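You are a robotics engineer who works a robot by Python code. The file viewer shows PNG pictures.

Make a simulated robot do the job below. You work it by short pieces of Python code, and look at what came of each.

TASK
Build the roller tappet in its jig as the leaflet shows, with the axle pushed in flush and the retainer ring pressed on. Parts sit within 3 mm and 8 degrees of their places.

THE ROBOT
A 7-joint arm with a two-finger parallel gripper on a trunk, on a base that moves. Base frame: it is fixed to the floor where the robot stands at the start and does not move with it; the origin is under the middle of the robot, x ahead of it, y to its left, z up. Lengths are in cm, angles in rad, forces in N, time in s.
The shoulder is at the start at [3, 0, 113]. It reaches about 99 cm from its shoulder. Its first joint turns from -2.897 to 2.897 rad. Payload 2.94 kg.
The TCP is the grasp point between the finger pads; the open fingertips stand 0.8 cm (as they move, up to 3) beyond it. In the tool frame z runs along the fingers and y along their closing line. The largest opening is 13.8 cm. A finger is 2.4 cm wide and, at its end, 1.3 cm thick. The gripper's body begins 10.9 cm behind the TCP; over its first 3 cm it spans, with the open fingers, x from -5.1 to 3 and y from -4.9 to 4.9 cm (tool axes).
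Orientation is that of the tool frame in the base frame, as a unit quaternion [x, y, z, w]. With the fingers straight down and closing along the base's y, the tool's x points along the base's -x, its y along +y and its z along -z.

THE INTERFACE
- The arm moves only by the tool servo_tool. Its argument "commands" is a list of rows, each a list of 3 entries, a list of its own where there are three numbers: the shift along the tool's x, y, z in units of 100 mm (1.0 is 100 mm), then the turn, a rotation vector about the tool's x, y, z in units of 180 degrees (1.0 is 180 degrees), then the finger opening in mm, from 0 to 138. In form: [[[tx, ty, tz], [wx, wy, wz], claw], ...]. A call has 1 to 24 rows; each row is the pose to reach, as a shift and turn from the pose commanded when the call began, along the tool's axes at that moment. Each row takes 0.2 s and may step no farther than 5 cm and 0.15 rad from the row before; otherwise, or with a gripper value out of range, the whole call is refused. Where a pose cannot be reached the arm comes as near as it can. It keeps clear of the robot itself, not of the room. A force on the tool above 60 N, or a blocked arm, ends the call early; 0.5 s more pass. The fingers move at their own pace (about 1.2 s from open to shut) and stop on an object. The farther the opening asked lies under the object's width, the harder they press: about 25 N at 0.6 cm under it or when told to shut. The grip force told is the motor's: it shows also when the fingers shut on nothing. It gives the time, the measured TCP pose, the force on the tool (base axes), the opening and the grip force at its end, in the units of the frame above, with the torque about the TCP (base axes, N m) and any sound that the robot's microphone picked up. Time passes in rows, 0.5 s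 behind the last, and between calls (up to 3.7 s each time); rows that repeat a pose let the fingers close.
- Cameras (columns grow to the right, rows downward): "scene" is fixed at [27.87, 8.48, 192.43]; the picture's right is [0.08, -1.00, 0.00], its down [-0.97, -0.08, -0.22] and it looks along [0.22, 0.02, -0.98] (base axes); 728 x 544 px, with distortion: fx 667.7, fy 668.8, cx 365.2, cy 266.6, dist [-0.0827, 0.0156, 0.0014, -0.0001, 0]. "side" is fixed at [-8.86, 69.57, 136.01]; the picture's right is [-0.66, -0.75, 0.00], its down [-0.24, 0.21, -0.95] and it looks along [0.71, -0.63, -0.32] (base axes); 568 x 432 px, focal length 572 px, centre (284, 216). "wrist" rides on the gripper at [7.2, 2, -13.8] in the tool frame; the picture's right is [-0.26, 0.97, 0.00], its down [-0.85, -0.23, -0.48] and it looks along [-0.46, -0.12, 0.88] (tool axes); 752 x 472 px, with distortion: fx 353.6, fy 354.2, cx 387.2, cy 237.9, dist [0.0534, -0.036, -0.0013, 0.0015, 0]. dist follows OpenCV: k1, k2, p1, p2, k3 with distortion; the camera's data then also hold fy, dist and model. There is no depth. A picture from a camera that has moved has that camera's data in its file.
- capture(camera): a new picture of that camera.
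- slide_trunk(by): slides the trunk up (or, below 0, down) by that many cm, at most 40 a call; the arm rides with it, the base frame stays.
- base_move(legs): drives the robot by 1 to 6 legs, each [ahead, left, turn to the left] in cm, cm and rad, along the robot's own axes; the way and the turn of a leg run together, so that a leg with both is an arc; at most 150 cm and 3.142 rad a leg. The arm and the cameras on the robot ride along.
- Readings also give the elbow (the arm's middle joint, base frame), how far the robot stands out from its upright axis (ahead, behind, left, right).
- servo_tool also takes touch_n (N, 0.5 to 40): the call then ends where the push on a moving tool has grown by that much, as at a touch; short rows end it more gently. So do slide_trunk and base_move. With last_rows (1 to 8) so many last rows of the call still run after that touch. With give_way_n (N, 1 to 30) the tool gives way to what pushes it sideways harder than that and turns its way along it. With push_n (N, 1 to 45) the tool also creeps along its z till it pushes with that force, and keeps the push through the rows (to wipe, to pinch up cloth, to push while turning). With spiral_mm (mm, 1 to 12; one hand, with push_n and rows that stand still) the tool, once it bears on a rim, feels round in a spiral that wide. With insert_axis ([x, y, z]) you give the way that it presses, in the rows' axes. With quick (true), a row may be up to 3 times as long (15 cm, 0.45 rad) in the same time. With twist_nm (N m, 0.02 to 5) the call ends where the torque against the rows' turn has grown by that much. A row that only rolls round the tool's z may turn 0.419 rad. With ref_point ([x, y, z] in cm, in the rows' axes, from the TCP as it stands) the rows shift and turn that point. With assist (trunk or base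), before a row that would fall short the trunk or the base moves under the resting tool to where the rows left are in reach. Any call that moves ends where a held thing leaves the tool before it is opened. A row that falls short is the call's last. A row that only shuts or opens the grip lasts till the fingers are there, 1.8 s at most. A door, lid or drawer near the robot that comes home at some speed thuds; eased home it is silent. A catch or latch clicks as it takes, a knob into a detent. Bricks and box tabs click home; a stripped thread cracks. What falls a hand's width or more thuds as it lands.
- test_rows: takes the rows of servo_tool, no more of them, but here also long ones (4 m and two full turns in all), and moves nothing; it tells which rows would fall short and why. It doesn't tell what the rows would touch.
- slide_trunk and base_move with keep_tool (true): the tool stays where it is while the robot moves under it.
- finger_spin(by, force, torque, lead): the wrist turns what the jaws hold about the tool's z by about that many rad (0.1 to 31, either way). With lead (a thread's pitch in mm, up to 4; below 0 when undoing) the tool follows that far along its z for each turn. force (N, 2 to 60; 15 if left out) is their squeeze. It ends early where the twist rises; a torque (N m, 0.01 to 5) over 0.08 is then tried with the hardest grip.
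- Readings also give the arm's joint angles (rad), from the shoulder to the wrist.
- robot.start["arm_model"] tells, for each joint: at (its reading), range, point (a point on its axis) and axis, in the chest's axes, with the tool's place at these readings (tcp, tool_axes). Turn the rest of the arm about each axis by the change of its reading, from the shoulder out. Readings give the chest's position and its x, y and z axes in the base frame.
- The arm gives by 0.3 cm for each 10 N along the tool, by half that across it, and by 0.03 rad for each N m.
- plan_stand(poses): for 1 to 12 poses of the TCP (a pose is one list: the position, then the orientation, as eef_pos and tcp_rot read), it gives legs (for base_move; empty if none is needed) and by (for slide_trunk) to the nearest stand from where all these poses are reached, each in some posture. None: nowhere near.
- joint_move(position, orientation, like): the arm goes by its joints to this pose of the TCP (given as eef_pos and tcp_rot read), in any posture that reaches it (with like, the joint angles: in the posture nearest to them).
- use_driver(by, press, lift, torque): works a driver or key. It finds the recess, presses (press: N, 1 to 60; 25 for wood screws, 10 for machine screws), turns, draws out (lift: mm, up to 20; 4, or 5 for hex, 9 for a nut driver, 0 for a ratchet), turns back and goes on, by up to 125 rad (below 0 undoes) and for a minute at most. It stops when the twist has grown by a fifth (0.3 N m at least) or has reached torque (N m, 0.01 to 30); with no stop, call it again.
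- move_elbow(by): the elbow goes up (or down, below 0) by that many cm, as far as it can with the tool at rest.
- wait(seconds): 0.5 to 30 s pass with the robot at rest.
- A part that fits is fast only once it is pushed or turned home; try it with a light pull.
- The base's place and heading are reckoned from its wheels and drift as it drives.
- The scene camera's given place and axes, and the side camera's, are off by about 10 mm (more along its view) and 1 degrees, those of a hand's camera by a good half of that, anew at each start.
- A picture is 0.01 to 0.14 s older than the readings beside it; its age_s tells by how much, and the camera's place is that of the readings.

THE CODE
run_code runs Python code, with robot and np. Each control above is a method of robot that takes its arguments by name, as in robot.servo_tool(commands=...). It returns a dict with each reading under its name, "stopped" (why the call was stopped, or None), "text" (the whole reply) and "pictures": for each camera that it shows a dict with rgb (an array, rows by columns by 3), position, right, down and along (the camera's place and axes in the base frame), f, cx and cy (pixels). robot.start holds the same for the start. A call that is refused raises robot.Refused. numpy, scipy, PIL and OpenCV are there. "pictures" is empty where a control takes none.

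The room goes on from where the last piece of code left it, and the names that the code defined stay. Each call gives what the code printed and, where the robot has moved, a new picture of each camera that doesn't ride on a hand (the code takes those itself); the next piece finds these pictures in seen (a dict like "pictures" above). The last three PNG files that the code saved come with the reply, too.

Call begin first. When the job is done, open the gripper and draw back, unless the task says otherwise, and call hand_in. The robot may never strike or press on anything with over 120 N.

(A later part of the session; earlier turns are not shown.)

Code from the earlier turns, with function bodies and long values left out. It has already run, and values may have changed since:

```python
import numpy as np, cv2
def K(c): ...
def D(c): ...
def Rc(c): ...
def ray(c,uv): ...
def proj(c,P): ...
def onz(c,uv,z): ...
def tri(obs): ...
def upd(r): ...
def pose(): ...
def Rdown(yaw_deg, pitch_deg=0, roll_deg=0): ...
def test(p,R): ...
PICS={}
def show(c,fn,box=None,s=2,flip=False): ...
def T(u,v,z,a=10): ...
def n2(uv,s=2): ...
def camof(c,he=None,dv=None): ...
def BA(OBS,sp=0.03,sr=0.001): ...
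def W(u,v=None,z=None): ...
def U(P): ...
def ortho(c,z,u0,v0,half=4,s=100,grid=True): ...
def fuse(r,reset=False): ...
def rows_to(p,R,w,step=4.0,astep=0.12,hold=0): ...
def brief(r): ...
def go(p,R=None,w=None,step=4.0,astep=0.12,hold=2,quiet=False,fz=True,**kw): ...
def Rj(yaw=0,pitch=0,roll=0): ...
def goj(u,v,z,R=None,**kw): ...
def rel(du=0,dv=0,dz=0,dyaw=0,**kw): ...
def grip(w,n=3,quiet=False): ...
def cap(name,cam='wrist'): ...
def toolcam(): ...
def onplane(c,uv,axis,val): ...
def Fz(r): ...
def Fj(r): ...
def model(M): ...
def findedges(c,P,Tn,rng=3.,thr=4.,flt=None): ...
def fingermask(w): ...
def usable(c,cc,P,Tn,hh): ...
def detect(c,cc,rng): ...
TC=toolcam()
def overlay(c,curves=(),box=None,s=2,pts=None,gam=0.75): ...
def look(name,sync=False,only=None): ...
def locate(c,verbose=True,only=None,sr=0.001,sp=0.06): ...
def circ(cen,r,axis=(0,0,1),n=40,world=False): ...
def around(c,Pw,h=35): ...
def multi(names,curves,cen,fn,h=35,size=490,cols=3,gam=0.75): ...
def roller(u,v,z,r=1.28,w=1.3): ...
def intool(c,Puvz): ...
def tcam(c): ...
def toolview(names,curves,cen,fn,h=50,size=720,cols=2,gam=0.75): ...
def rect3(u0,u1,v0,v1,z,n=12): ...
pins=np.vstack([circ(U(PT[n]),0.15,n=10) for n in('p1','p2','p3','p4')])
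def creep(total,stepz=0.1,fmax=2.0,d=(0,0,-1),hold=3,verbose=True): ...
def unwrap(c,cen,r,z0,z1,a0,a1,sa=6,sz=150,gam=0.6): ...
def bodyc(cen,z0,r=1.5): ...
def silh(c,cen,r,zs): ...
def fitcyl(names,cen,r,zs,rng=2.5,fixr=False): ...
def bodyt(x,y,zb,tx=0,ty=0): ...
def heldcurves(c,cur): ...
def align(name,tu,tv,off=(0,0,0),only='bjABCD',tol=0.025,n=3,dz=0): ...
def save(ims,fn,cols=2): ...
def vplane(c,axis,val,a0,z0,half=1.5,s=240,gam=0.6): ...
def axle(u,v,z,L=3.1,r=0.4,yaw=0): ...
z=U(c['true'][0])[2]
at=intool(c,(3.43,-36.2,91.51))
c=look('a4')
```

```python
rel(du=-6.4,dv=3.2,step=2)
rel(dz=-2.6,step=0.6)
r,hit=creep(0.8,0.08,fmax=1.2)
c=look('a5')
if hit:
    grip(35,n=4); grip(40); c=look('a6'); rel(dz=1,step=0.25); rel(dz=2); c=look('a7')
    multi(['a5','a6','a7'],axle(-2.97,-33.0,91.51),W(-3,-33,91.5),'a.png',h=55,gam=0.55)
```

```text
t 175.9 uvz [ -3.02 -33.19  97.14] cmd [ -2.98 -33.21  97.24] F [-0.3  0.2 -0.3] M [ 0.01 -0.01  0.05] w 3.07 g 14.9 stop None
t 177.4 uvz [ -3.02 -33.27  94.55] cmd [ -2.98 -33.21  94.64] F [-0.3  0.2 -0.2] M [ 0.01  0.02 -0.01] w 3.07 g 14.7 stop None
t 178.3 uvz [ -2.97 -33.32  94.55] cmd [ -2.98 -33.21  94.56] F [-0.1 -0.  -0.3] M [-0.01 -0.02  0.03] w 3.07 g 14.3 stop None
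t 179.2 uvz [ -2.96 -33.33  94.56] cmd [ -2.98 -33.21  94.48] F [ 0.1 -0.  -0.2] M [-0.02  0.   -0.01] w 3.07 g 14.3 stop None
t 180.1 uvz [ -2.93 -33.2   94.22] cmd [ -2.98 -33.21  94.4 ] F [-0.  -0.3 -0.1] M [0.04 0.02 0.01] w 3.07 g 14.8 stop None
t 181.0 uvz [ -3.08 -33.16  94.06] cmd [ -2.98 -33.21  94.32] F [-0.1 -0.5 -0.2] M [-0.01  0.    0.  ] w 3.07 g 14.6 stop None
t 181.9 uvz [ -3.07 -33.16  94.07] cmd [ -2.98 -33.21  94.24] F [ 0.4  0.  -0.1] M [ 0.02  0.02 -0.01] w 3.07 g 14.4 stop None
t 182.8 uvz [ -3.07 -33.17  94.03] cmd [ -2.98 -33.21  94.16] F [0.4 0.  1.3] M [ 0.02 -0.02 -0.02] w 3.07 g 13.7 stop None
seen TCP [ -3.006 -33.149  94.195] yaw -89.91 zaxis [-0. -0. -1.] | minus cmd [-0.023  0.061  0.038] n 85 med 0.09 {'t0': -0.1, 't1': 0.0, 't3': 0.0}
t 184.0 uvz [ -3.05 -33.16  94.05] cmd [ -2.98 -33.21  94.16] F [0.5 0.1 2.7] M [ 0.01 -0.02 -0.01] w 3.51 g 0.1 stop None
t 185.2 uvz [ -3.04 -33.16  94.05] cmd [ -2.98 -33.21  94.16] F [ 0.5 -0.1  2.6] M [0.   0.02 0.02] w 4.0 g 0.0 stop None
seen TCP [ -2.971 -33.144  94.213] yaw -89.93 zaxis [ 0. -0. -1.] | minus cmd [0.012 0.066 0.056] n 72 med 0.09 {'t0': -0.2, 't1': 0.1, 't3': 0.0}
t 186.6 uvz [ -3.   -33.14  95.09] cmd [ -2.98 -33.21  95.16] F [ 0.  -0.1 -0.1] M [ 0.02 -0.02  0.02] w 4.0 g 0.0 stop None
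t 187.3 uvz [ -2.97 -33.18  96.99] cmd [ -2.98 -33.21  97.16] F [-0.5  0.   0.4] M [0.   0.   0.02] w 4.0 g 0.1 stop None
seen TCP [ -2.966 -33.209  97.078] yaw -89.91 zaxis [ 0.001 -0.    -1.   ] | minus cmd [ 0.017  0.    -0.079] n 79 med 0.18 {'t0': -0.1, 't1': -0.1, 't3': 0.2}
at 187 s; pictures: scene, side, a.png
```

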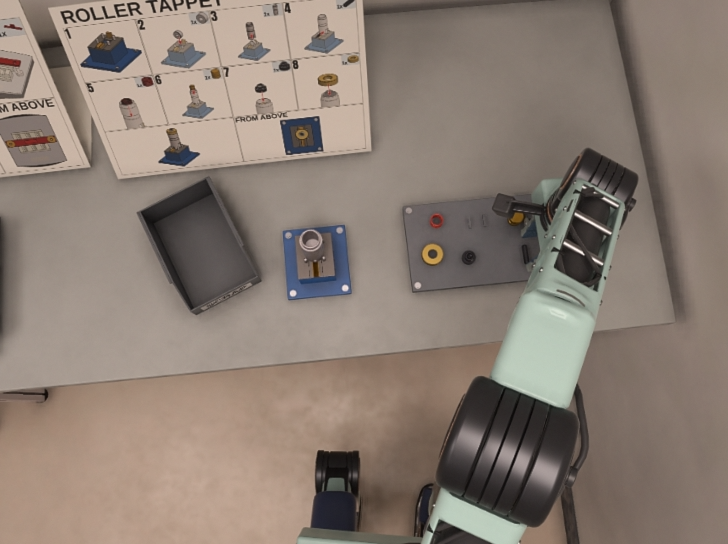

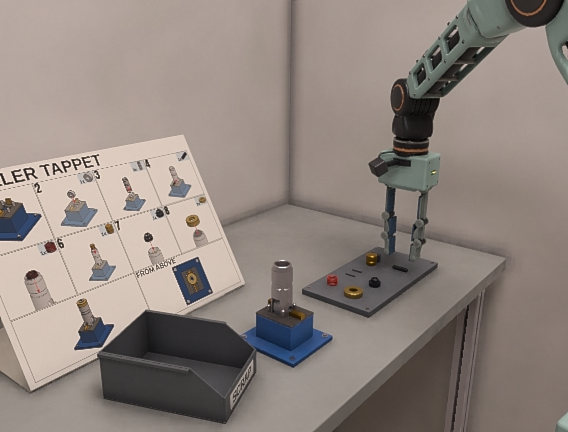

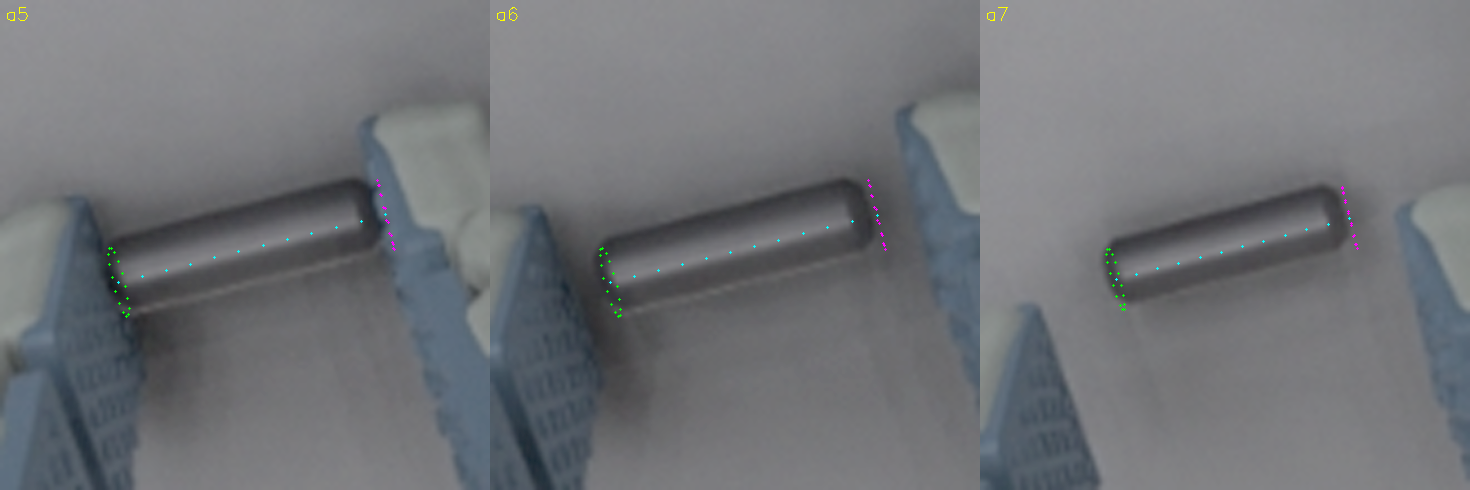

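```python
goj(-3.02,-32.94,97,Rj(0),w=16)
c=look('a8',sync=True)
goj(-3.02,-32.94,95,Rj(0),step=0.6,fz=False)
c=align('a9',-3.02,-32.94,only=None,tol=0.04,n=2)
multi(['a8','a9'],axle(-3.02,-32.94,91.51),W(-3,-33,91.5),'a.png',h=55,gam=0.55,size=720,cols=2)
```

```text
t 190.8 uvz [ -2.95 -32.88  97.06] cmd [ -3.01 -32.93  97.01] F [-0.2 -0.1 -0.1] M [-0.05 -0.    0.01] w 1.59 g 0.1 stop None
seen TCP [ -3.001 -32.948  96.91 ] yaw 0.14 zaxis [ 0.002 -0.003 -1.   ] | minus cmd [ 0.009 -0.017 -0.098] n 105 med 0.17 {'t0': -0.2, 't1': 0.2, 't2': 0.1}
t 192.1 uvz [ -3.14 -32.78  94.93] cmd [ -3.02 -32.94  95.  ] F [0.1 0.2 0.4] M [-0.01  0.    0.  ] w 1.59 g 0.0 stop None
seen TCP [ -3.06  -32.892  94.961] yaw 0.10 zaxis [ 0.002 -0.002 -1.   ] | minus cmd [-0.04   0.048 -0.039] n 113 med 0.44 {'t0': -0.1, 't1': 0.4, 't2': 0.1, 't3': 1.3}
  part at [ -3.06  -32.892  94.961] err [ 0.04  -0.048]
seen TCP [ -2.969 -32.999  94.968] yaw 0.10 zaxis [ 0.002 -0.003 -1.   ] | minus cmd [ 0.012 -0.011 -0.032] n 103 med 0.48 {'t0': -0.2, 't1': 0.5, 't2': 0.2, 't3': 1.3}
  part at [ -2.969 -32.999  94.968] err [-0.051  0.059]
at 193 s; pictures: scene, side, a.png
```

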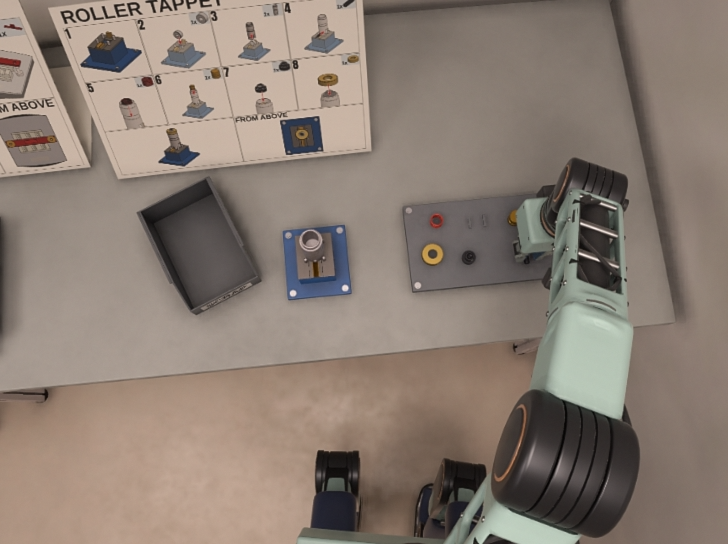

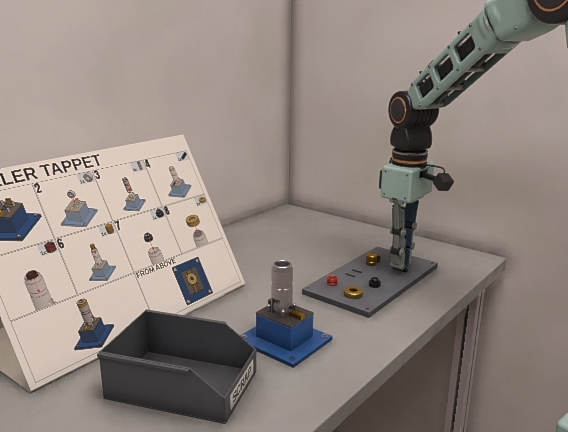

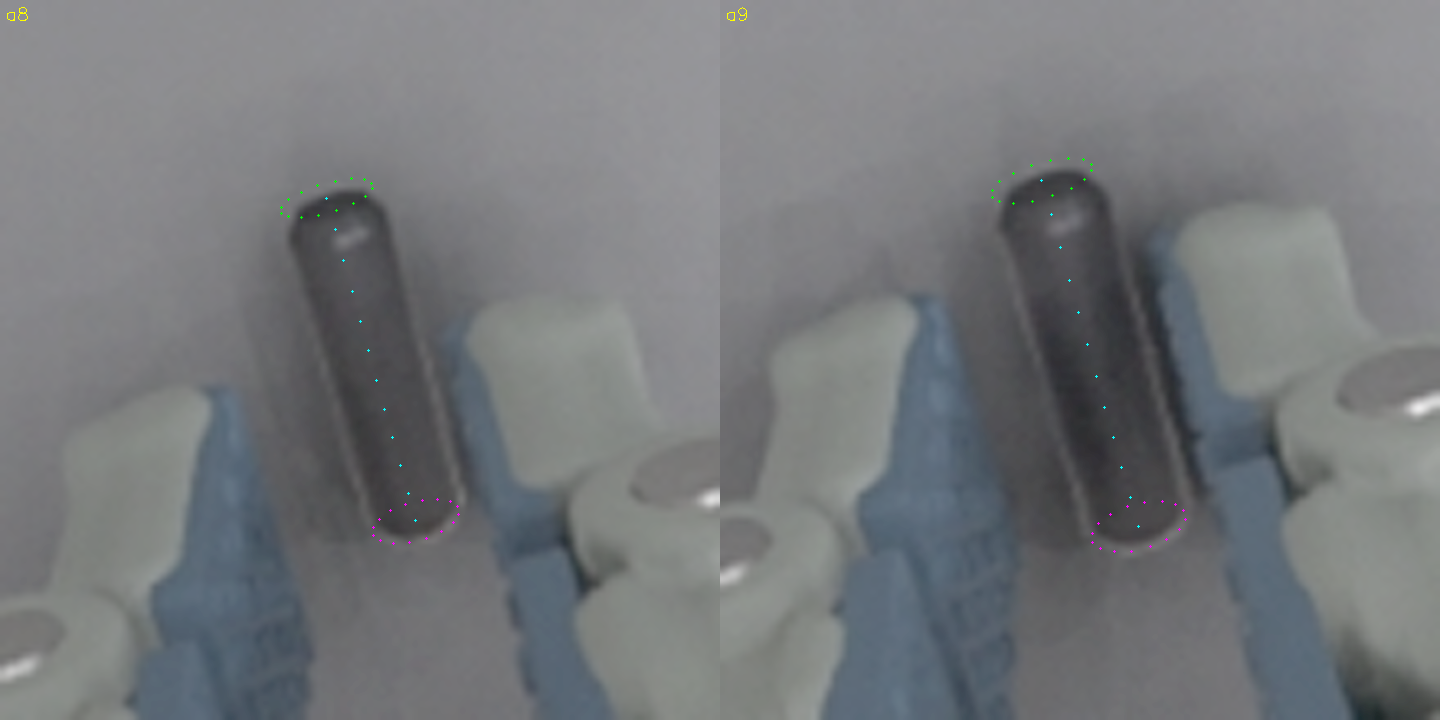

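```python
rel(dv=0.05,dz=-0.88,step=0.2)
c=look('a10')
grip(12); grip(4,n=5)
c=look('a11'); at=intool(c,(-2.98,-32.92,91.51)); print(at)
rel(dz=0.6,step=0.2); rel(dz=3,step=1)
c=look('a12')
axt=[circ([at[0]+s*1.55,0,at[2]],0.4,(1,0,0),16,world=True) for s in(-1,1)]
toolview(['a11','a12'],axt,at,'a.png',h=55,gam=0.55)
```

```text
t 194.3 uvz [ -3.14 -32.85  94.11] cmd [ -2.98 -32.94  94.12] F [-0.5  0.5  0.2] M [-0.03  0.03  0.02] w 1.59 g 0.1 stop None
seen TCP [ -3.005 -32.917  94.096] yaw 0.07 zaxis [ 0.001 -0.003 -1.   ] | minus cmd [-0.025  0.02  -0.024] n 133 med 0.63 {'t0': -0.1, 't1': 0.4, 't3': 1.3}
t 195.3 uvz [ -3.13 -32.85  94.11] cmd [ -2.98 -32.94  94.12] F [ 0.2 -0.1 -0.2] M [-0.04 -0.02  0.  ] w 1.21 g 0.0 stop None
t 196.9 uvz [ -3.13 -32.85  94.1 ] cmd [ -2.98 -32.94  94.12] F [0.1 0.1 0.1] M [ 0.01 -0.01  0.02] w 0.87 g 16.9 stop None
seen TCP [ -3.007 -32.919  94.088] yaw 0.09 zaxis [ 0.001 -0.003 -1.   ] | minus cmd [-0.027  0.019 -0.032] n 131 med 0.76 {'t0': -0.1, 't1': 0.6, 't3': 1.1}
[-0.024  0.006  2.578]
t 198.0 uvz [ -2.96 -32.91  94.77] cmd [ -2.98 -32.94  94.72] F [-0.   0.2  0. ] M [ 0.04 -0.01  0.01] w 0.87 g 16.7 stop None
t 199.1 uvz [ -2.97 -32.82  97.8 ] cmd [ -2.98 -32.94  97.72] F [-0.4 -0.5  0.2] M [ 0.04  0.02 -0.01] w 0.87 g 16.0 stop None
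seen TCP [ -2.992 -32.914  97.694] yaw 0.10 zaxis [ 0.002 -0.002 -1.   ] | minus cmd [-0.012  0.023 -0.026] n 111 med 0.18 {'t0': -0.7, 't1': 0.2, 't2': 0.1}
at 199 s; pictures: scene, side, a.png
```

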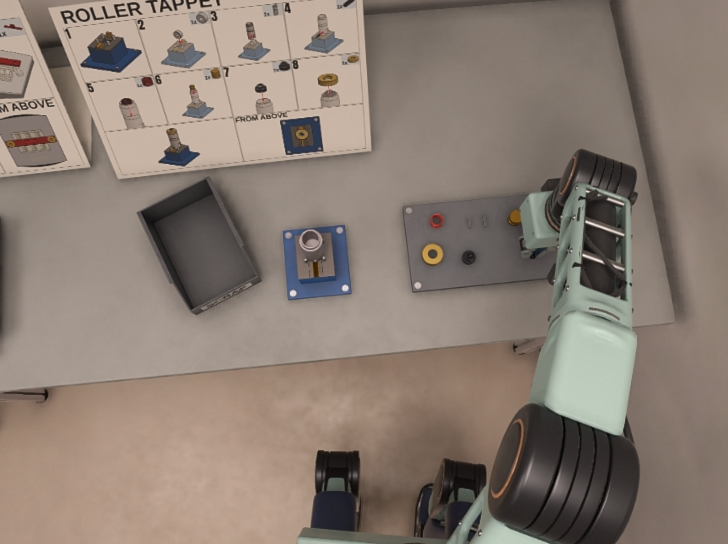

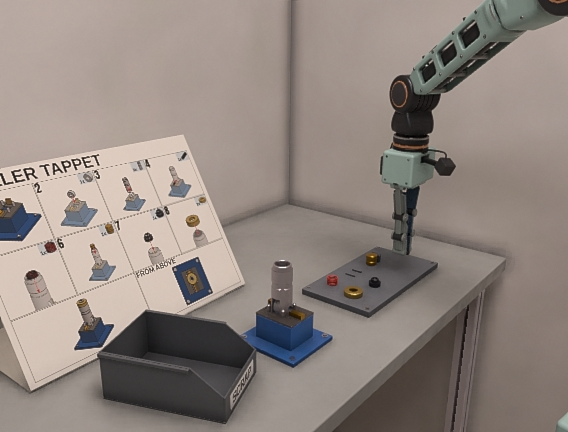

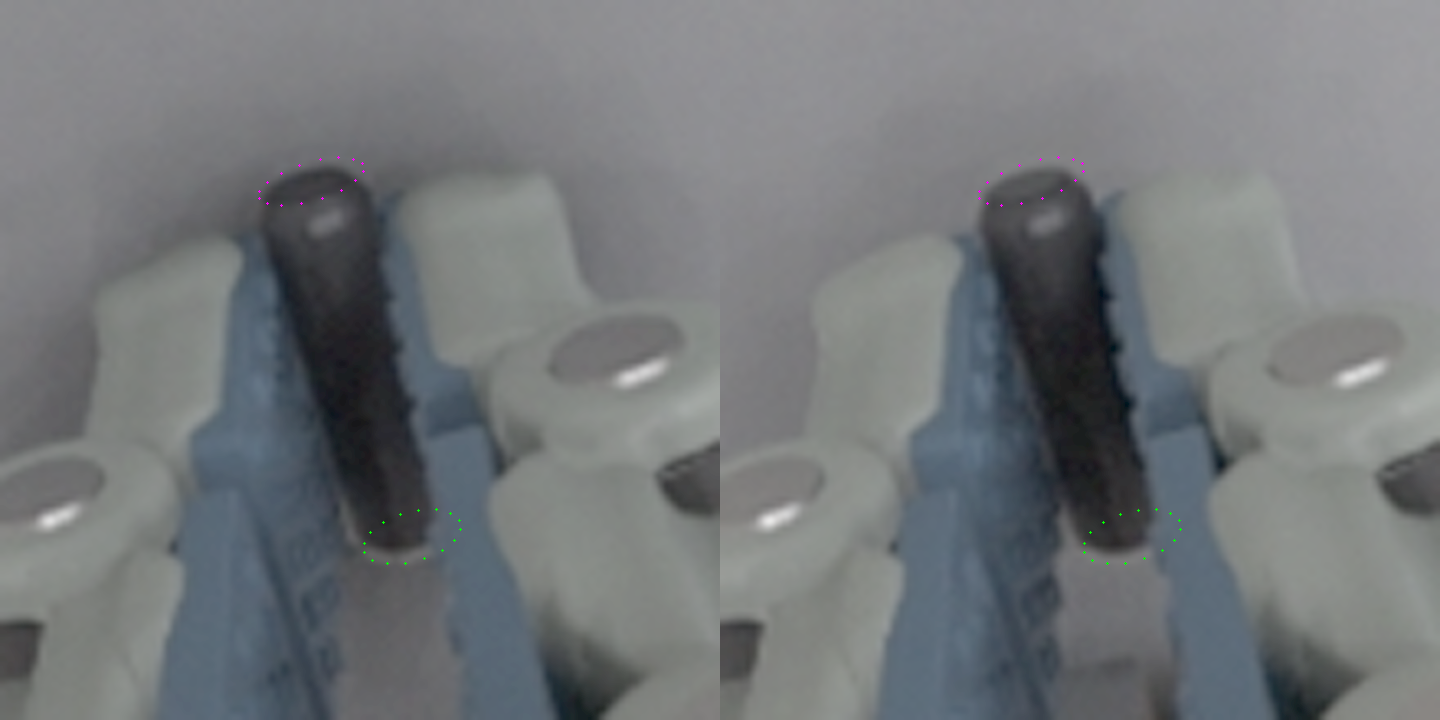

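```python
goj(-5,-30,104,Rj(0),quiet=True)
goj(-5,-8,106,Rj(0),quiet=True)
goj(-4.6,0,103,Rj(0),step=2)
c=look('a13',sync=True,only='bjABCD')
goj(-3.8,0,99.2,Rj(0),step=0.6,fz=False)
c=align('a14',-3.45,0.0,(-0.02,0,2.57),n=3,tol=0.04)
guide=W(np.array([[u,v,95.68] for u in np.linspace(-4.02,-1.75,10) for v in(-0.44,0.44)]))
ims=[overlay(PICS[k]['cal'],[pins,guide]+heldcurves(PICS[k],axt),(330,120,480,270),5,gam=0.6) for k in ('a13','a14')]; save(ims,'a.png')
```

```text
t 203.4 uvz [ -4.66  -0.12 102.96] cmd [ -4.61  -0.01 103.  ] F [ 0.1  0.3 -0.2] M [-0.02  0.01  0.01] w 0.87 g 16.7 stop None
seen TCP [ -4.627  -0.017 102.985] yaw 0.08 zaxis [-0.    -0.001 -1.   ] | minus cmd [-0.02  -0.003 -0.011] n 78 med 0.06 {'b0': -0.1, 'b2': -0.1, 'j2': -0.2}
t 205.3 uvz [-3.72 -0.06 99.25] cmd [-3.8 -0.  99.2] F [ 0.3 -0.2  0. ] M [ 0.01  0.03 -0.01] w 0.87 g 16.7 stop None
seen TCP [-3.781  0.009 99.252] yaw 0.04 zaxis [-0.001 -0.001 -1.   ] | minus cmd [0.019 0.009 0.052] n 71 med 0.07 {'b0': 0.1, 'b2': 0.1}
  part at [-3.763  0.006 96.682] err [ 0.313 -0.006]
seen TCP [-3.519 -0.016 99.272] yaw 0.05 zaxis [-0.    -0.001 -1.   ] | minus cmd [-0.032 -0.009  0.072] n 73 med 0.07 {'b0': 0.1, 'b2': 0.1}
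  part at [-3.499 -0.019 96.702] err [0.049 0.019]
seen TCP [-3.454  0.044 99.27 ] yaw 0.02 zaxis [ 0.    -0.001 -1.   ] | minus cmd [-0.016  0.032  0.07 ] n 73 med 0.07 {'b0': 0.1, 'b2': 0.1}
  part at [-3.434  0.041 96.7  ] err [-0.016 -0.041]
at 207 s; pictures: scene, side, a.png
```

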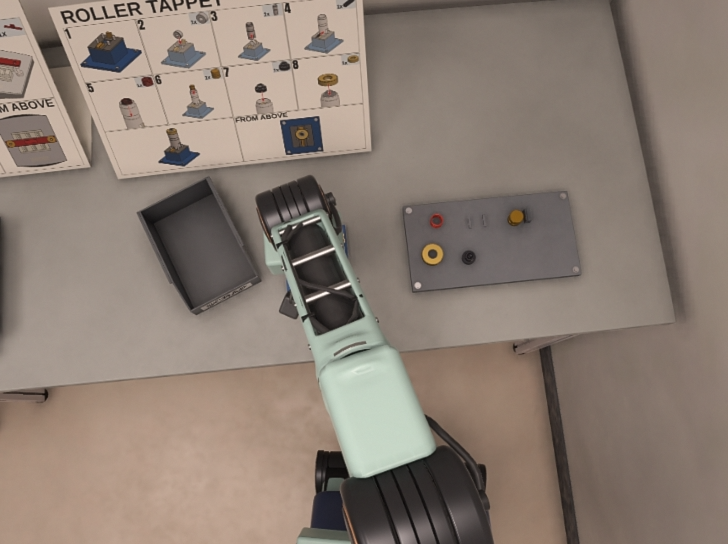

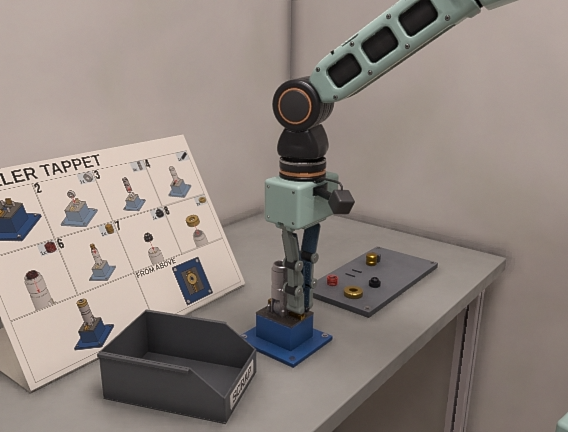

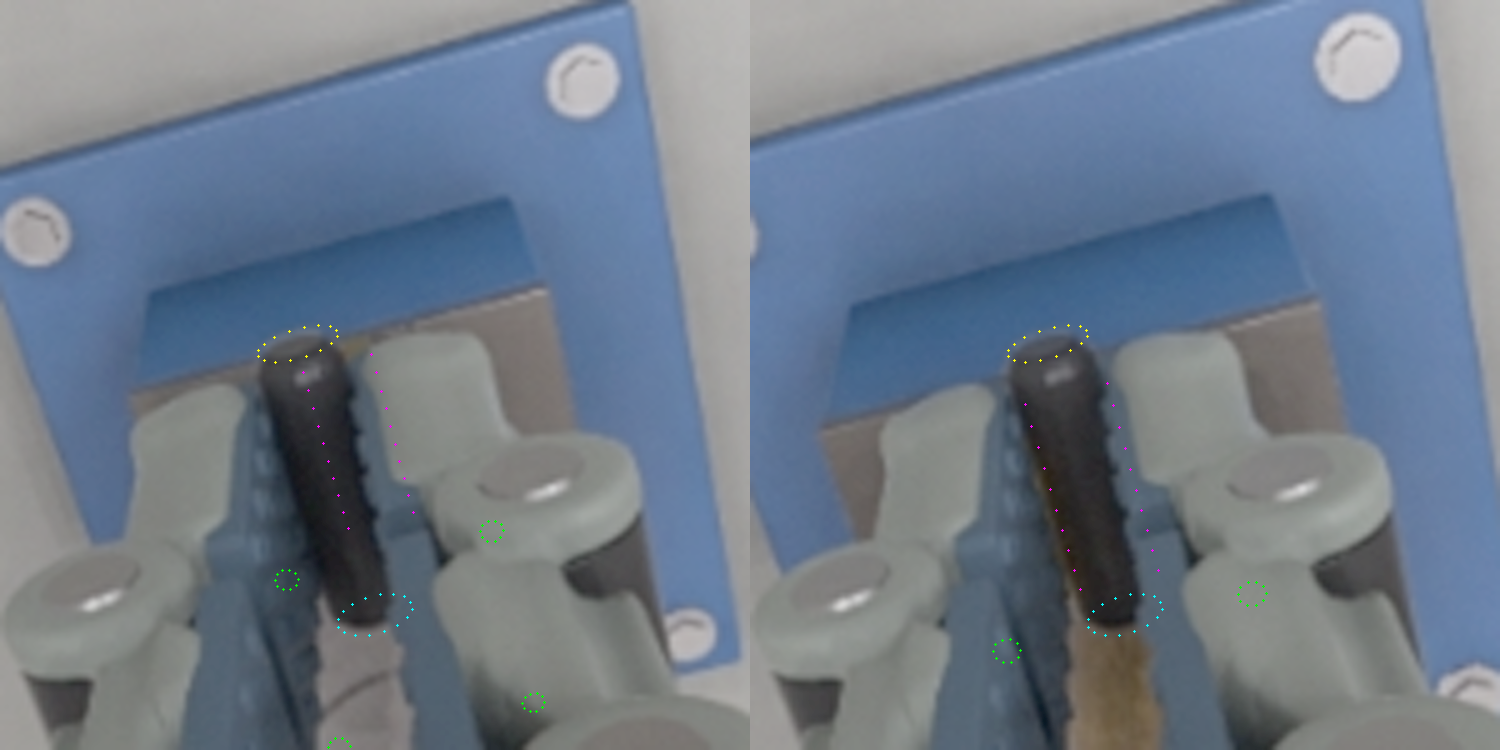

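```python
rel(du=0.07,dv=-0.03,dz=-0.45,step=0.2)
c=look('a15',only='bjABCD')
r,hit=creep(0.72,0.06,fmax=1.2)
c=look('a16',only='bjABCD'); p,R=c['true']; print(U(p+R@[-0.02,0,2.57]))
ims=[overlay(PICS[k]['cal'],[guide],(330,120,480,270),5,gam=0.6) for k in ('a15','a16')]; save(ims,'a.png')
```

```text
t 207.8 uvz [-3.24 -0.05 98.82] cmd [-3.37 -0.02 98.75] F [-0.  -0.3 -0.1] M [-0.01 -0.01  0.  ] w 0.87 g 16.8 stop None
seen TCP [-3.318  0.018 98.796] yaw 0.04 zaxis [-0.    -0.002 -1.   ] | minus cmd [0.05  0.036 0.046] n 74 med 0.06 {'b0': 0.1, 'b2': 0.1}
t 208.7 uvz [-3.31  0.   98.77] cmd [-3.37 -0.02 98.69] F [-0.3 -0.  -0.3] M [0.01 0.05 0.  ] w 0.87 g 16.8 stop None
t 209.6 uvz [-3.31  0.   98.78] cmd [-3.37 -0.02 98.63] F [ 0.1 -0.1  0. ] M [-0.02 -0.01  0.01] w 0.87 g 16.7 stop None
t 210.5 uvz [-3.36  0.   98.64] cmd [-3.37 -0.02 98.57] F [ 0.3 -0.3 -0.4] M [-0.    0.03 -0.01] w 0.87 g 16.8 stop None
t 211.4 uvz [-3.36  0.   98.64] cmd [-3.37 -0.02 98.51] F [-0.2  0.1 -0.3] M [ 0.03  0.03 -0.01] w 0.87 g 17.0 stop None
t 212.3 uvz [-3.39  0.03 98.42] cmd [-3.37 -0.02 98.45] F [-0.3 -0.2 -0.4] M [-0.01  0.01  0.  ] w 0.87 g 16.7 stop None
t 213.2 uvz [-3.38  0.03 98.43] cmd [-3.37 -0.02 98.39] F [ 0.3 -0.1  0.2] M [ 0.    0.   -0.01] w 0.87 g 16.4 stop None
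t 214.1 uvz [-3.26 -0.03 98.42] cmd [-3.37 -0.02 98.33] F [ 0.1 -0.2 -0.4] M [-0.   -0.01 -0.02] w 0.87 g 17.1 stop None
t 215.0 uvz [-3.31 -0.02 98.4 ] cmd [-3.37 -0.02 98.27] F [1.5 0.  1.9] M [ 0.02 -0.04  0.01] w 0.87 g 16.4 stop None
seen TCP [-3.366  0.017 98.365] yaw 0.03 zaxis [ 0.002 -0.001 -1.   ] | minus cmd [0.002 0.034 0.095] n 75 med 0.06 {'b0': 0.1, 'b1': 1.1, 'b2': 0.1}
[-3.341  0.015 95.795]
at 215 s; pictures: scene, side, a.png
```

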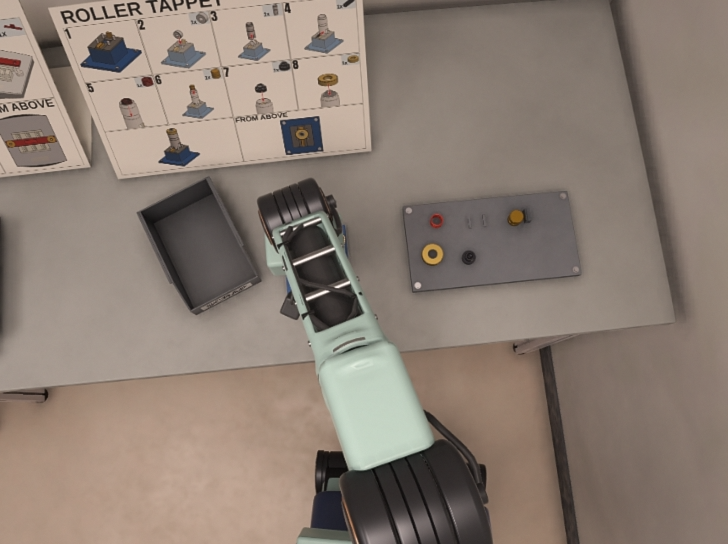

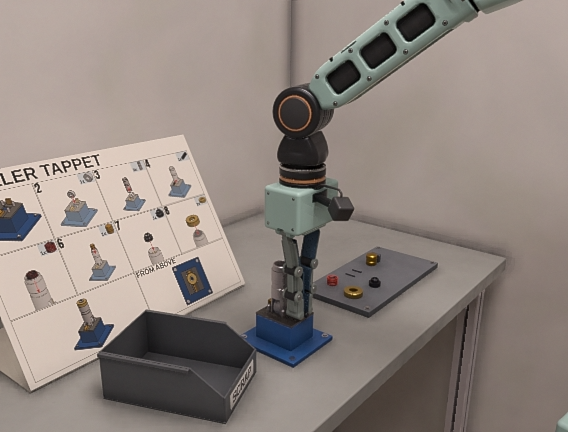

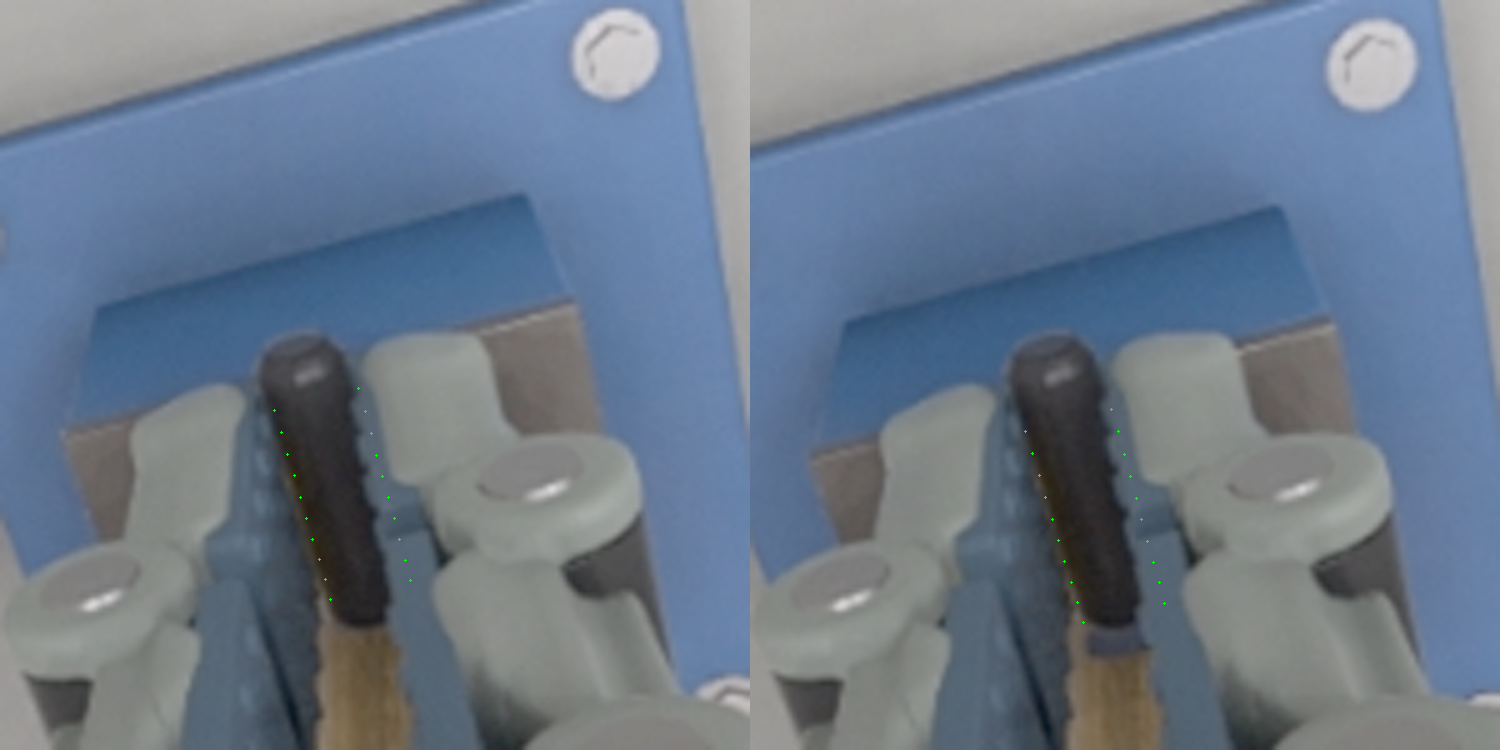

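```python
rel(dz=0.06)
grip(13,n=4); grip(22)
c=look('a17',only='bjABCD')
rel(dz=1.2,du=-0.3,step=0.3); rel(dz=3,du=-1,step=1)
grip(60)
c=look('a18',only='bjABCD')
multi(['a17','a18'],axle(-3.34,0,95.85),W(-3,0,95.8),'a.png',h=60,gam=0.55,size=720,cols=2)
```

```text
t 215.7 uvz [-3.43  0.01 98.41] cmd [-3.37 -0.02 98.33] F [-0.2 -0.4  0.8] M [-0.   -0.01 -0.01] w 0.87 g 16.4 stop None
t 216.9 uvz [-3.42  0.   98.41] cmd [-3.37 -0.02 98.33] F [-0.4  0.3  0.3] M [-0.02 -0.01  0.  ] w 1.33 g 0.0 stop None
t 217.9 uvz [-3.43  0.01 98.41] cmd [-3.37 -0.02 98.33] F [-0.1 -0.1  0.2] M [0.   0.01 0.06] w 2.19 g 0.0 stop None
seen TCP [-3.417  0.01  98.394] yaw 0.04 zaxis [-0. -0. -1.] | minus cmd [-0.049  0.028  0.064] n 71 med 0.09 {'b0': -0.0, 'b1': 0.8, 'b2': -0.0, 'j1': 0.8}
t 219.4 uvz [-3.73 -0.13 99.52] cmd [-3.67 -0.02 99.53] F [-0.1  0.2  0.2] M [-0.02  0.01  0.02] w 2.19 g 0.0 stop None
t 220.7 uvz [ -4.61   0.1  102.66] cmd [ -4.67  -0.02 102.53] F [0.  0.2 0.6] M [-0.   -0.02 -0.01] w 2.19 g 0.0 stop None
t 221.9 uvz [ -4.62   0.11 102.69] cmd [ -4.67  -0.02 102.53] F [-0.2  0.1 -0.1] M [ 0.01 -0.01  0.04] w 6.02 g 0.0 stop None
seen TCP [ -4.622   0.047 102.611] yaw 0.06 zaxis [ 0.     0.001 -1.   ] | minus cmd [0.046 0.064 0.081] n 145 med 0.16 {'b0': 0.2, 'b1': 0.0, 'b2': -0.0, 'j0': -0.4, 'j1': 0.3, 'j2': -0.4}
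at 222 s; pictures: scene, side, a.png
```

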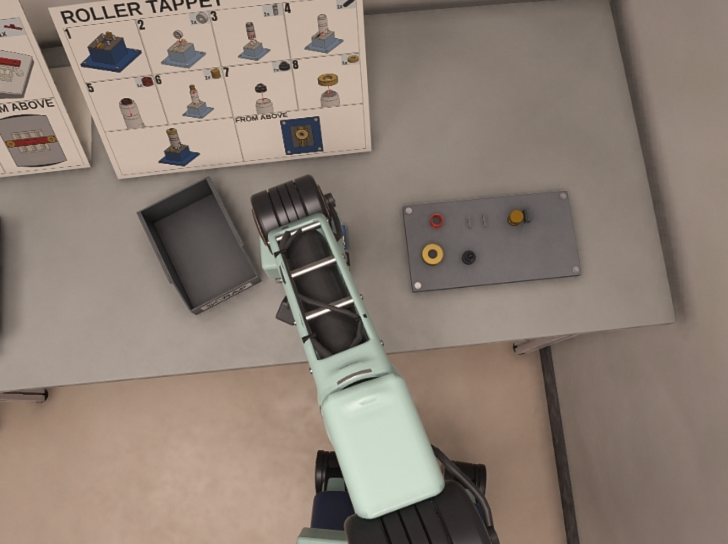

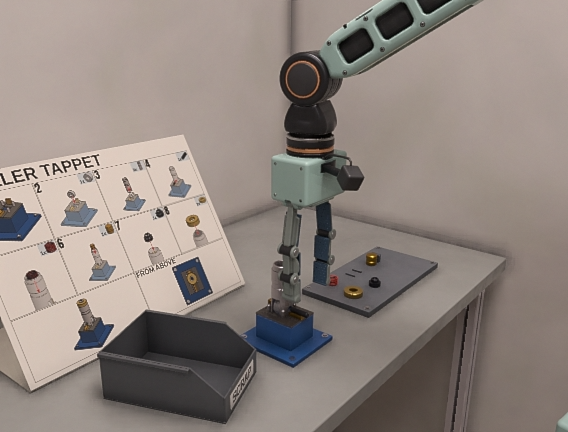

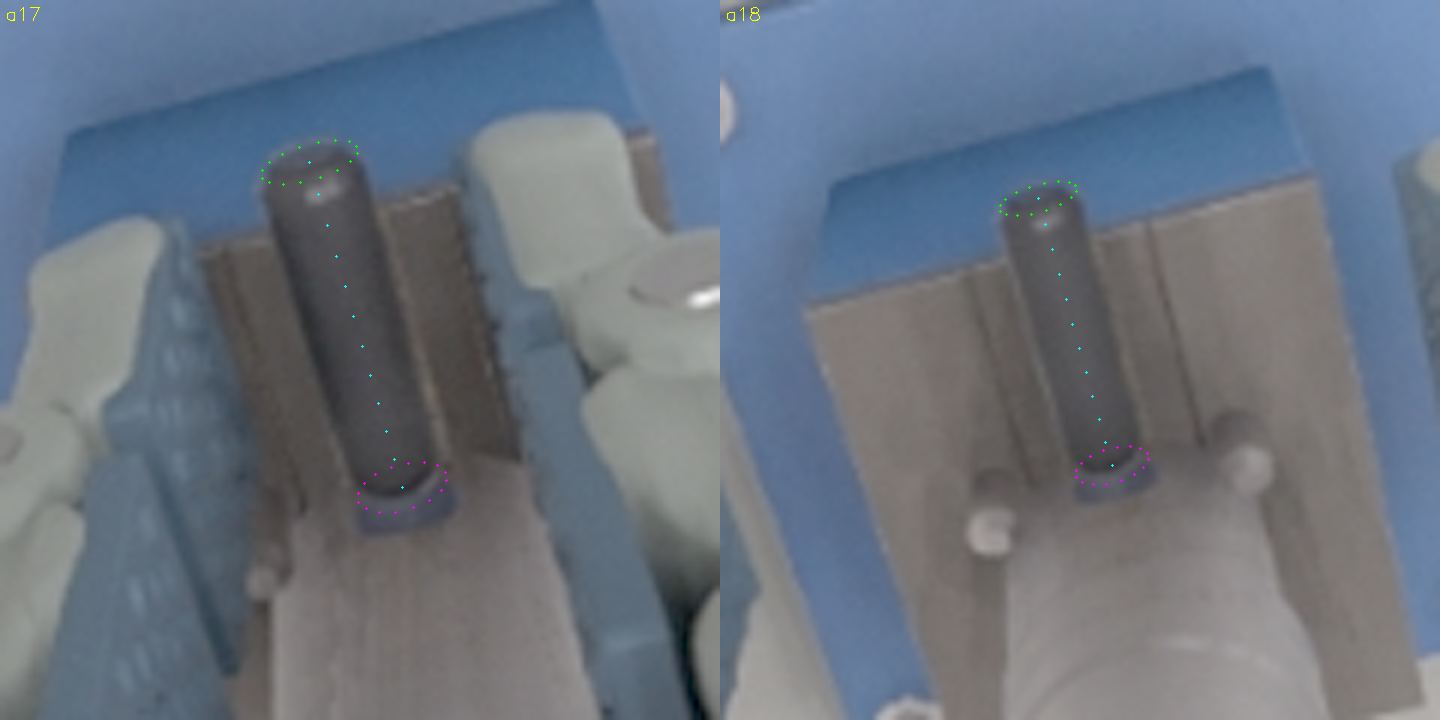

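```python
goj(-4,0,108,Rj(0),w=84,quiet=True)
goj(-1.3,0,108,Rj(-90),quiet=True)
c=look('p0',sync=True,only='bjABCD')
goj(-1.3,0,101,Rj(-90),step=1.2,fz=False)
c=look('p1',only='bjABCD')
show(c,'b.png')
```

```text
seen TCP [ -1.287  -0.06  108.038] yaw -90.17 zaxis [-0.002  0.001 -1.   ] | minus cmd [ 0.007 -0.054  0.038] n 205 med 0.15 {'b0': -0.1, 'b1': -0.1, 'b3': 0.0, 'j0': 0.1, 'j1': -0.4, 'j3': 0.1}
t 227.8 uvz [ -1.33   0.02 101.13] cmd [ -1.3  -0.  101. ] F [ 0.   0.2 -0.7] M [-0.01 -0.04  0.02] w 8.38 g 0.0 stop None
seen TCP [ -1.354  -0.006 101.067] yaw -90.07 zaxis [-0.001 -0.    -1.   ] | minus cmd [-0.054 -0.006  0.067] n 203 med 0.25 {'b0': -0.3, 'b1': 0.1, 'b3': 0.3, 'j0': 0.2, 'j1': -0.3, 'j3': 0.0}
at 228 s; pictures: scene, side, b.png
```

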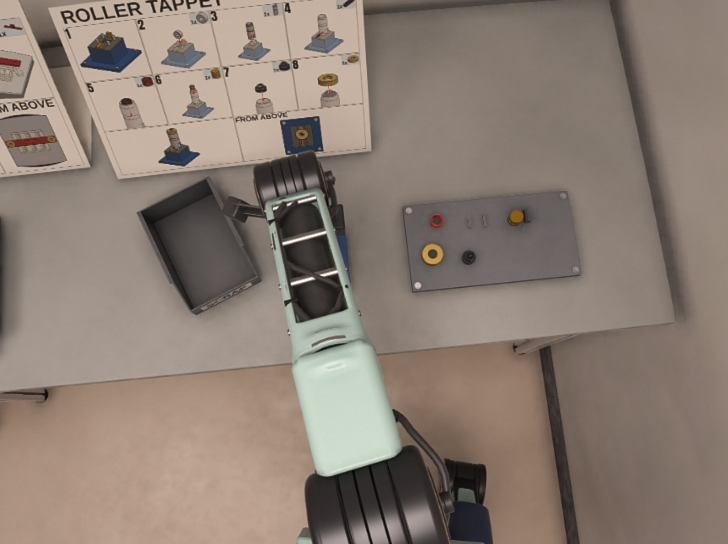

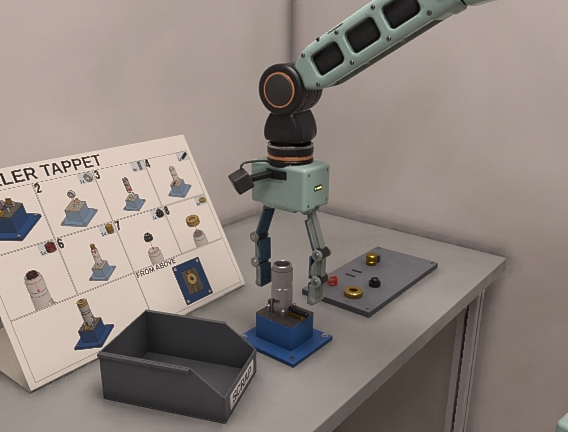

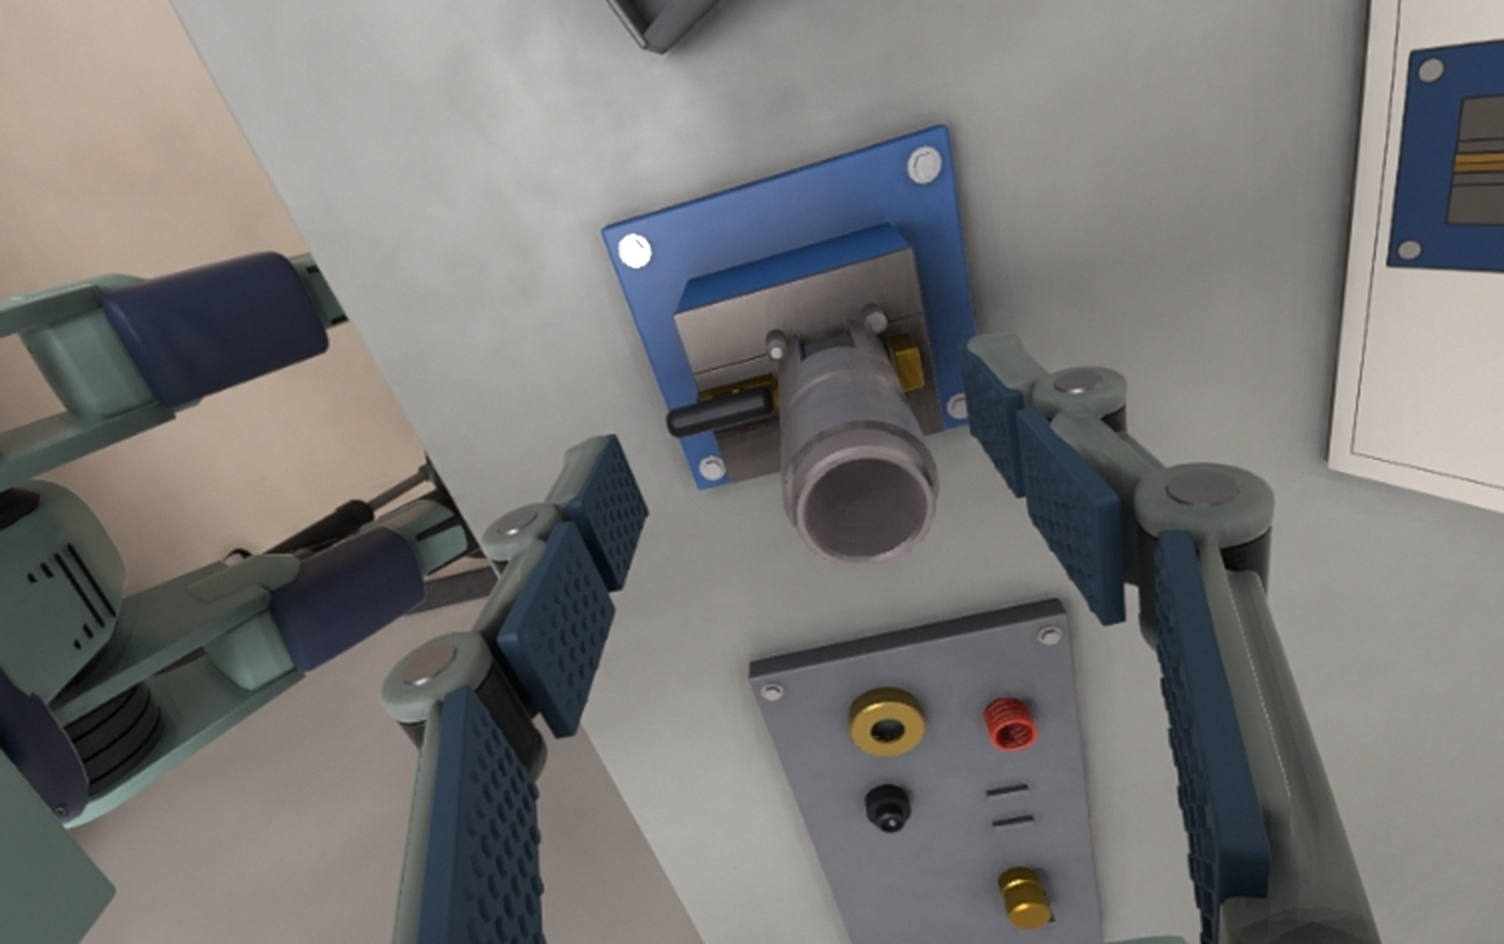

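```python
tp=[onplane(TC,n2(q),0,1.2) for q in ((614,436),(965,346))]; print(tp)
tipz=np.mean([q[2] for q in tp])+0.22; print(tipz)
z=U(c['true'][0])[2]
rel(dz=95.72+tipz-z,step=0.4)
c=look('p2',only='bjABCD')
r,hit=creep(1.2,0.15,fmax=2.0,d=(1,0,0))
c=look('p3',only='bjABCD')
multi(['p2','p3'],[guide],W(-2.5,0,95.8),'a.png',h=75,gam=0.6,size=745,cols=2)
```

```text
[array([ 1.2  , -4.293,  2.368]), array([1.2  , 4.354, 2.284])]
2.54571769510564
t 230.0 uvz [-1.35  0.05 98.23] cmd [-1.3 -0.  98.2] F [ 0.2 -0.1 -0.1] M [0. 0. 0.] w 8.38 g 0.0 stop None
seen TCP [-1.386 -0.008 98.233] yaw -90.05 zaxis [-0.001 -0.    -1.   ] | minus cmd [-0.086 -0.008  0.035] n 166 med 0.23 {'b0': 0.0, 'b1': 0.1, 'b3': 0.4, 'j0': 0.4, 'j1': -0.2, 'j3': 0.1}
t 230.9 uvz [-1.1   0.02 98.2 ] cmd [-1.15  0.   98.2 ] F [-0.1 -0.1  0.2] M [-0.01  0.02 -0.01] w 8.38 g 0.0 stop None
t 231.8 uvz [-1.06  0.12 98.18] cmd [-1.   0.  98.2] F [0.2 0.1 0.5] M [0.   0.02 0.02] w 8.38 g 0.0 stop None
t 232.7 uvz [-0.84  0.16 98.23] cmd [-0.85  0.   98.2 ] F [-0.1 -0.2  0.1] M [-0.01  0.   -0.04] w 8.38 g 0.1 stop None
t 233.6 uvz [-0.6  -0.04 98.25] cmd [-0.7  0.  98.2] F [ 0.1 -0.   0.4] M [-0.02 -0.03  0.01] w 8.38 g 0.0 stop None
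t 234.5 uvz [-0.49 -0.03 98.16] cmd [-0.55  0.   98.2 ] F [-0.2 -0.3  0.2] M [ 0.03 -0.02  0.01] w 8.46 g 0.1 stop None
t 235.4 uvz [-0.4  -0.03 98.23] cmd [-0.4  0.  98.2] F [-0.4  0.1  0. ] M [ 0.01 -0.    0.  ] w 8.46 g 0.2 stop None
t 236.3 uvz [-0.27  0.04 98.23] cmd [-0.25  0.   98.2 ] F [-0.1 -0.2  0.2] M [-0.   -0.01  0.03] w 8.46 g 0.1 stop None
t 237.2 uvz [-0.1   0.12 98.11] cmd [-0.1  0.  98.2] F [-0.2 -0.4  0.3] M [0.   0.01 0.02] w 8.46 g 0.5 stop None
seen TCP [-0.113 -0.013 98.143] yaw -90.08 zaxis [-0.002 -0.    -1.   ] | minus cmd [-0.013 -0.013 -0.056] n 191 med 0.27 {'b0': -0.0, 'b1': 0.2, 'b3': 0.3, 'j0': 0.4, 'j1': -0.4, 'j3': -0.0}
at 237 s; pictures: scene, side, a.png
```

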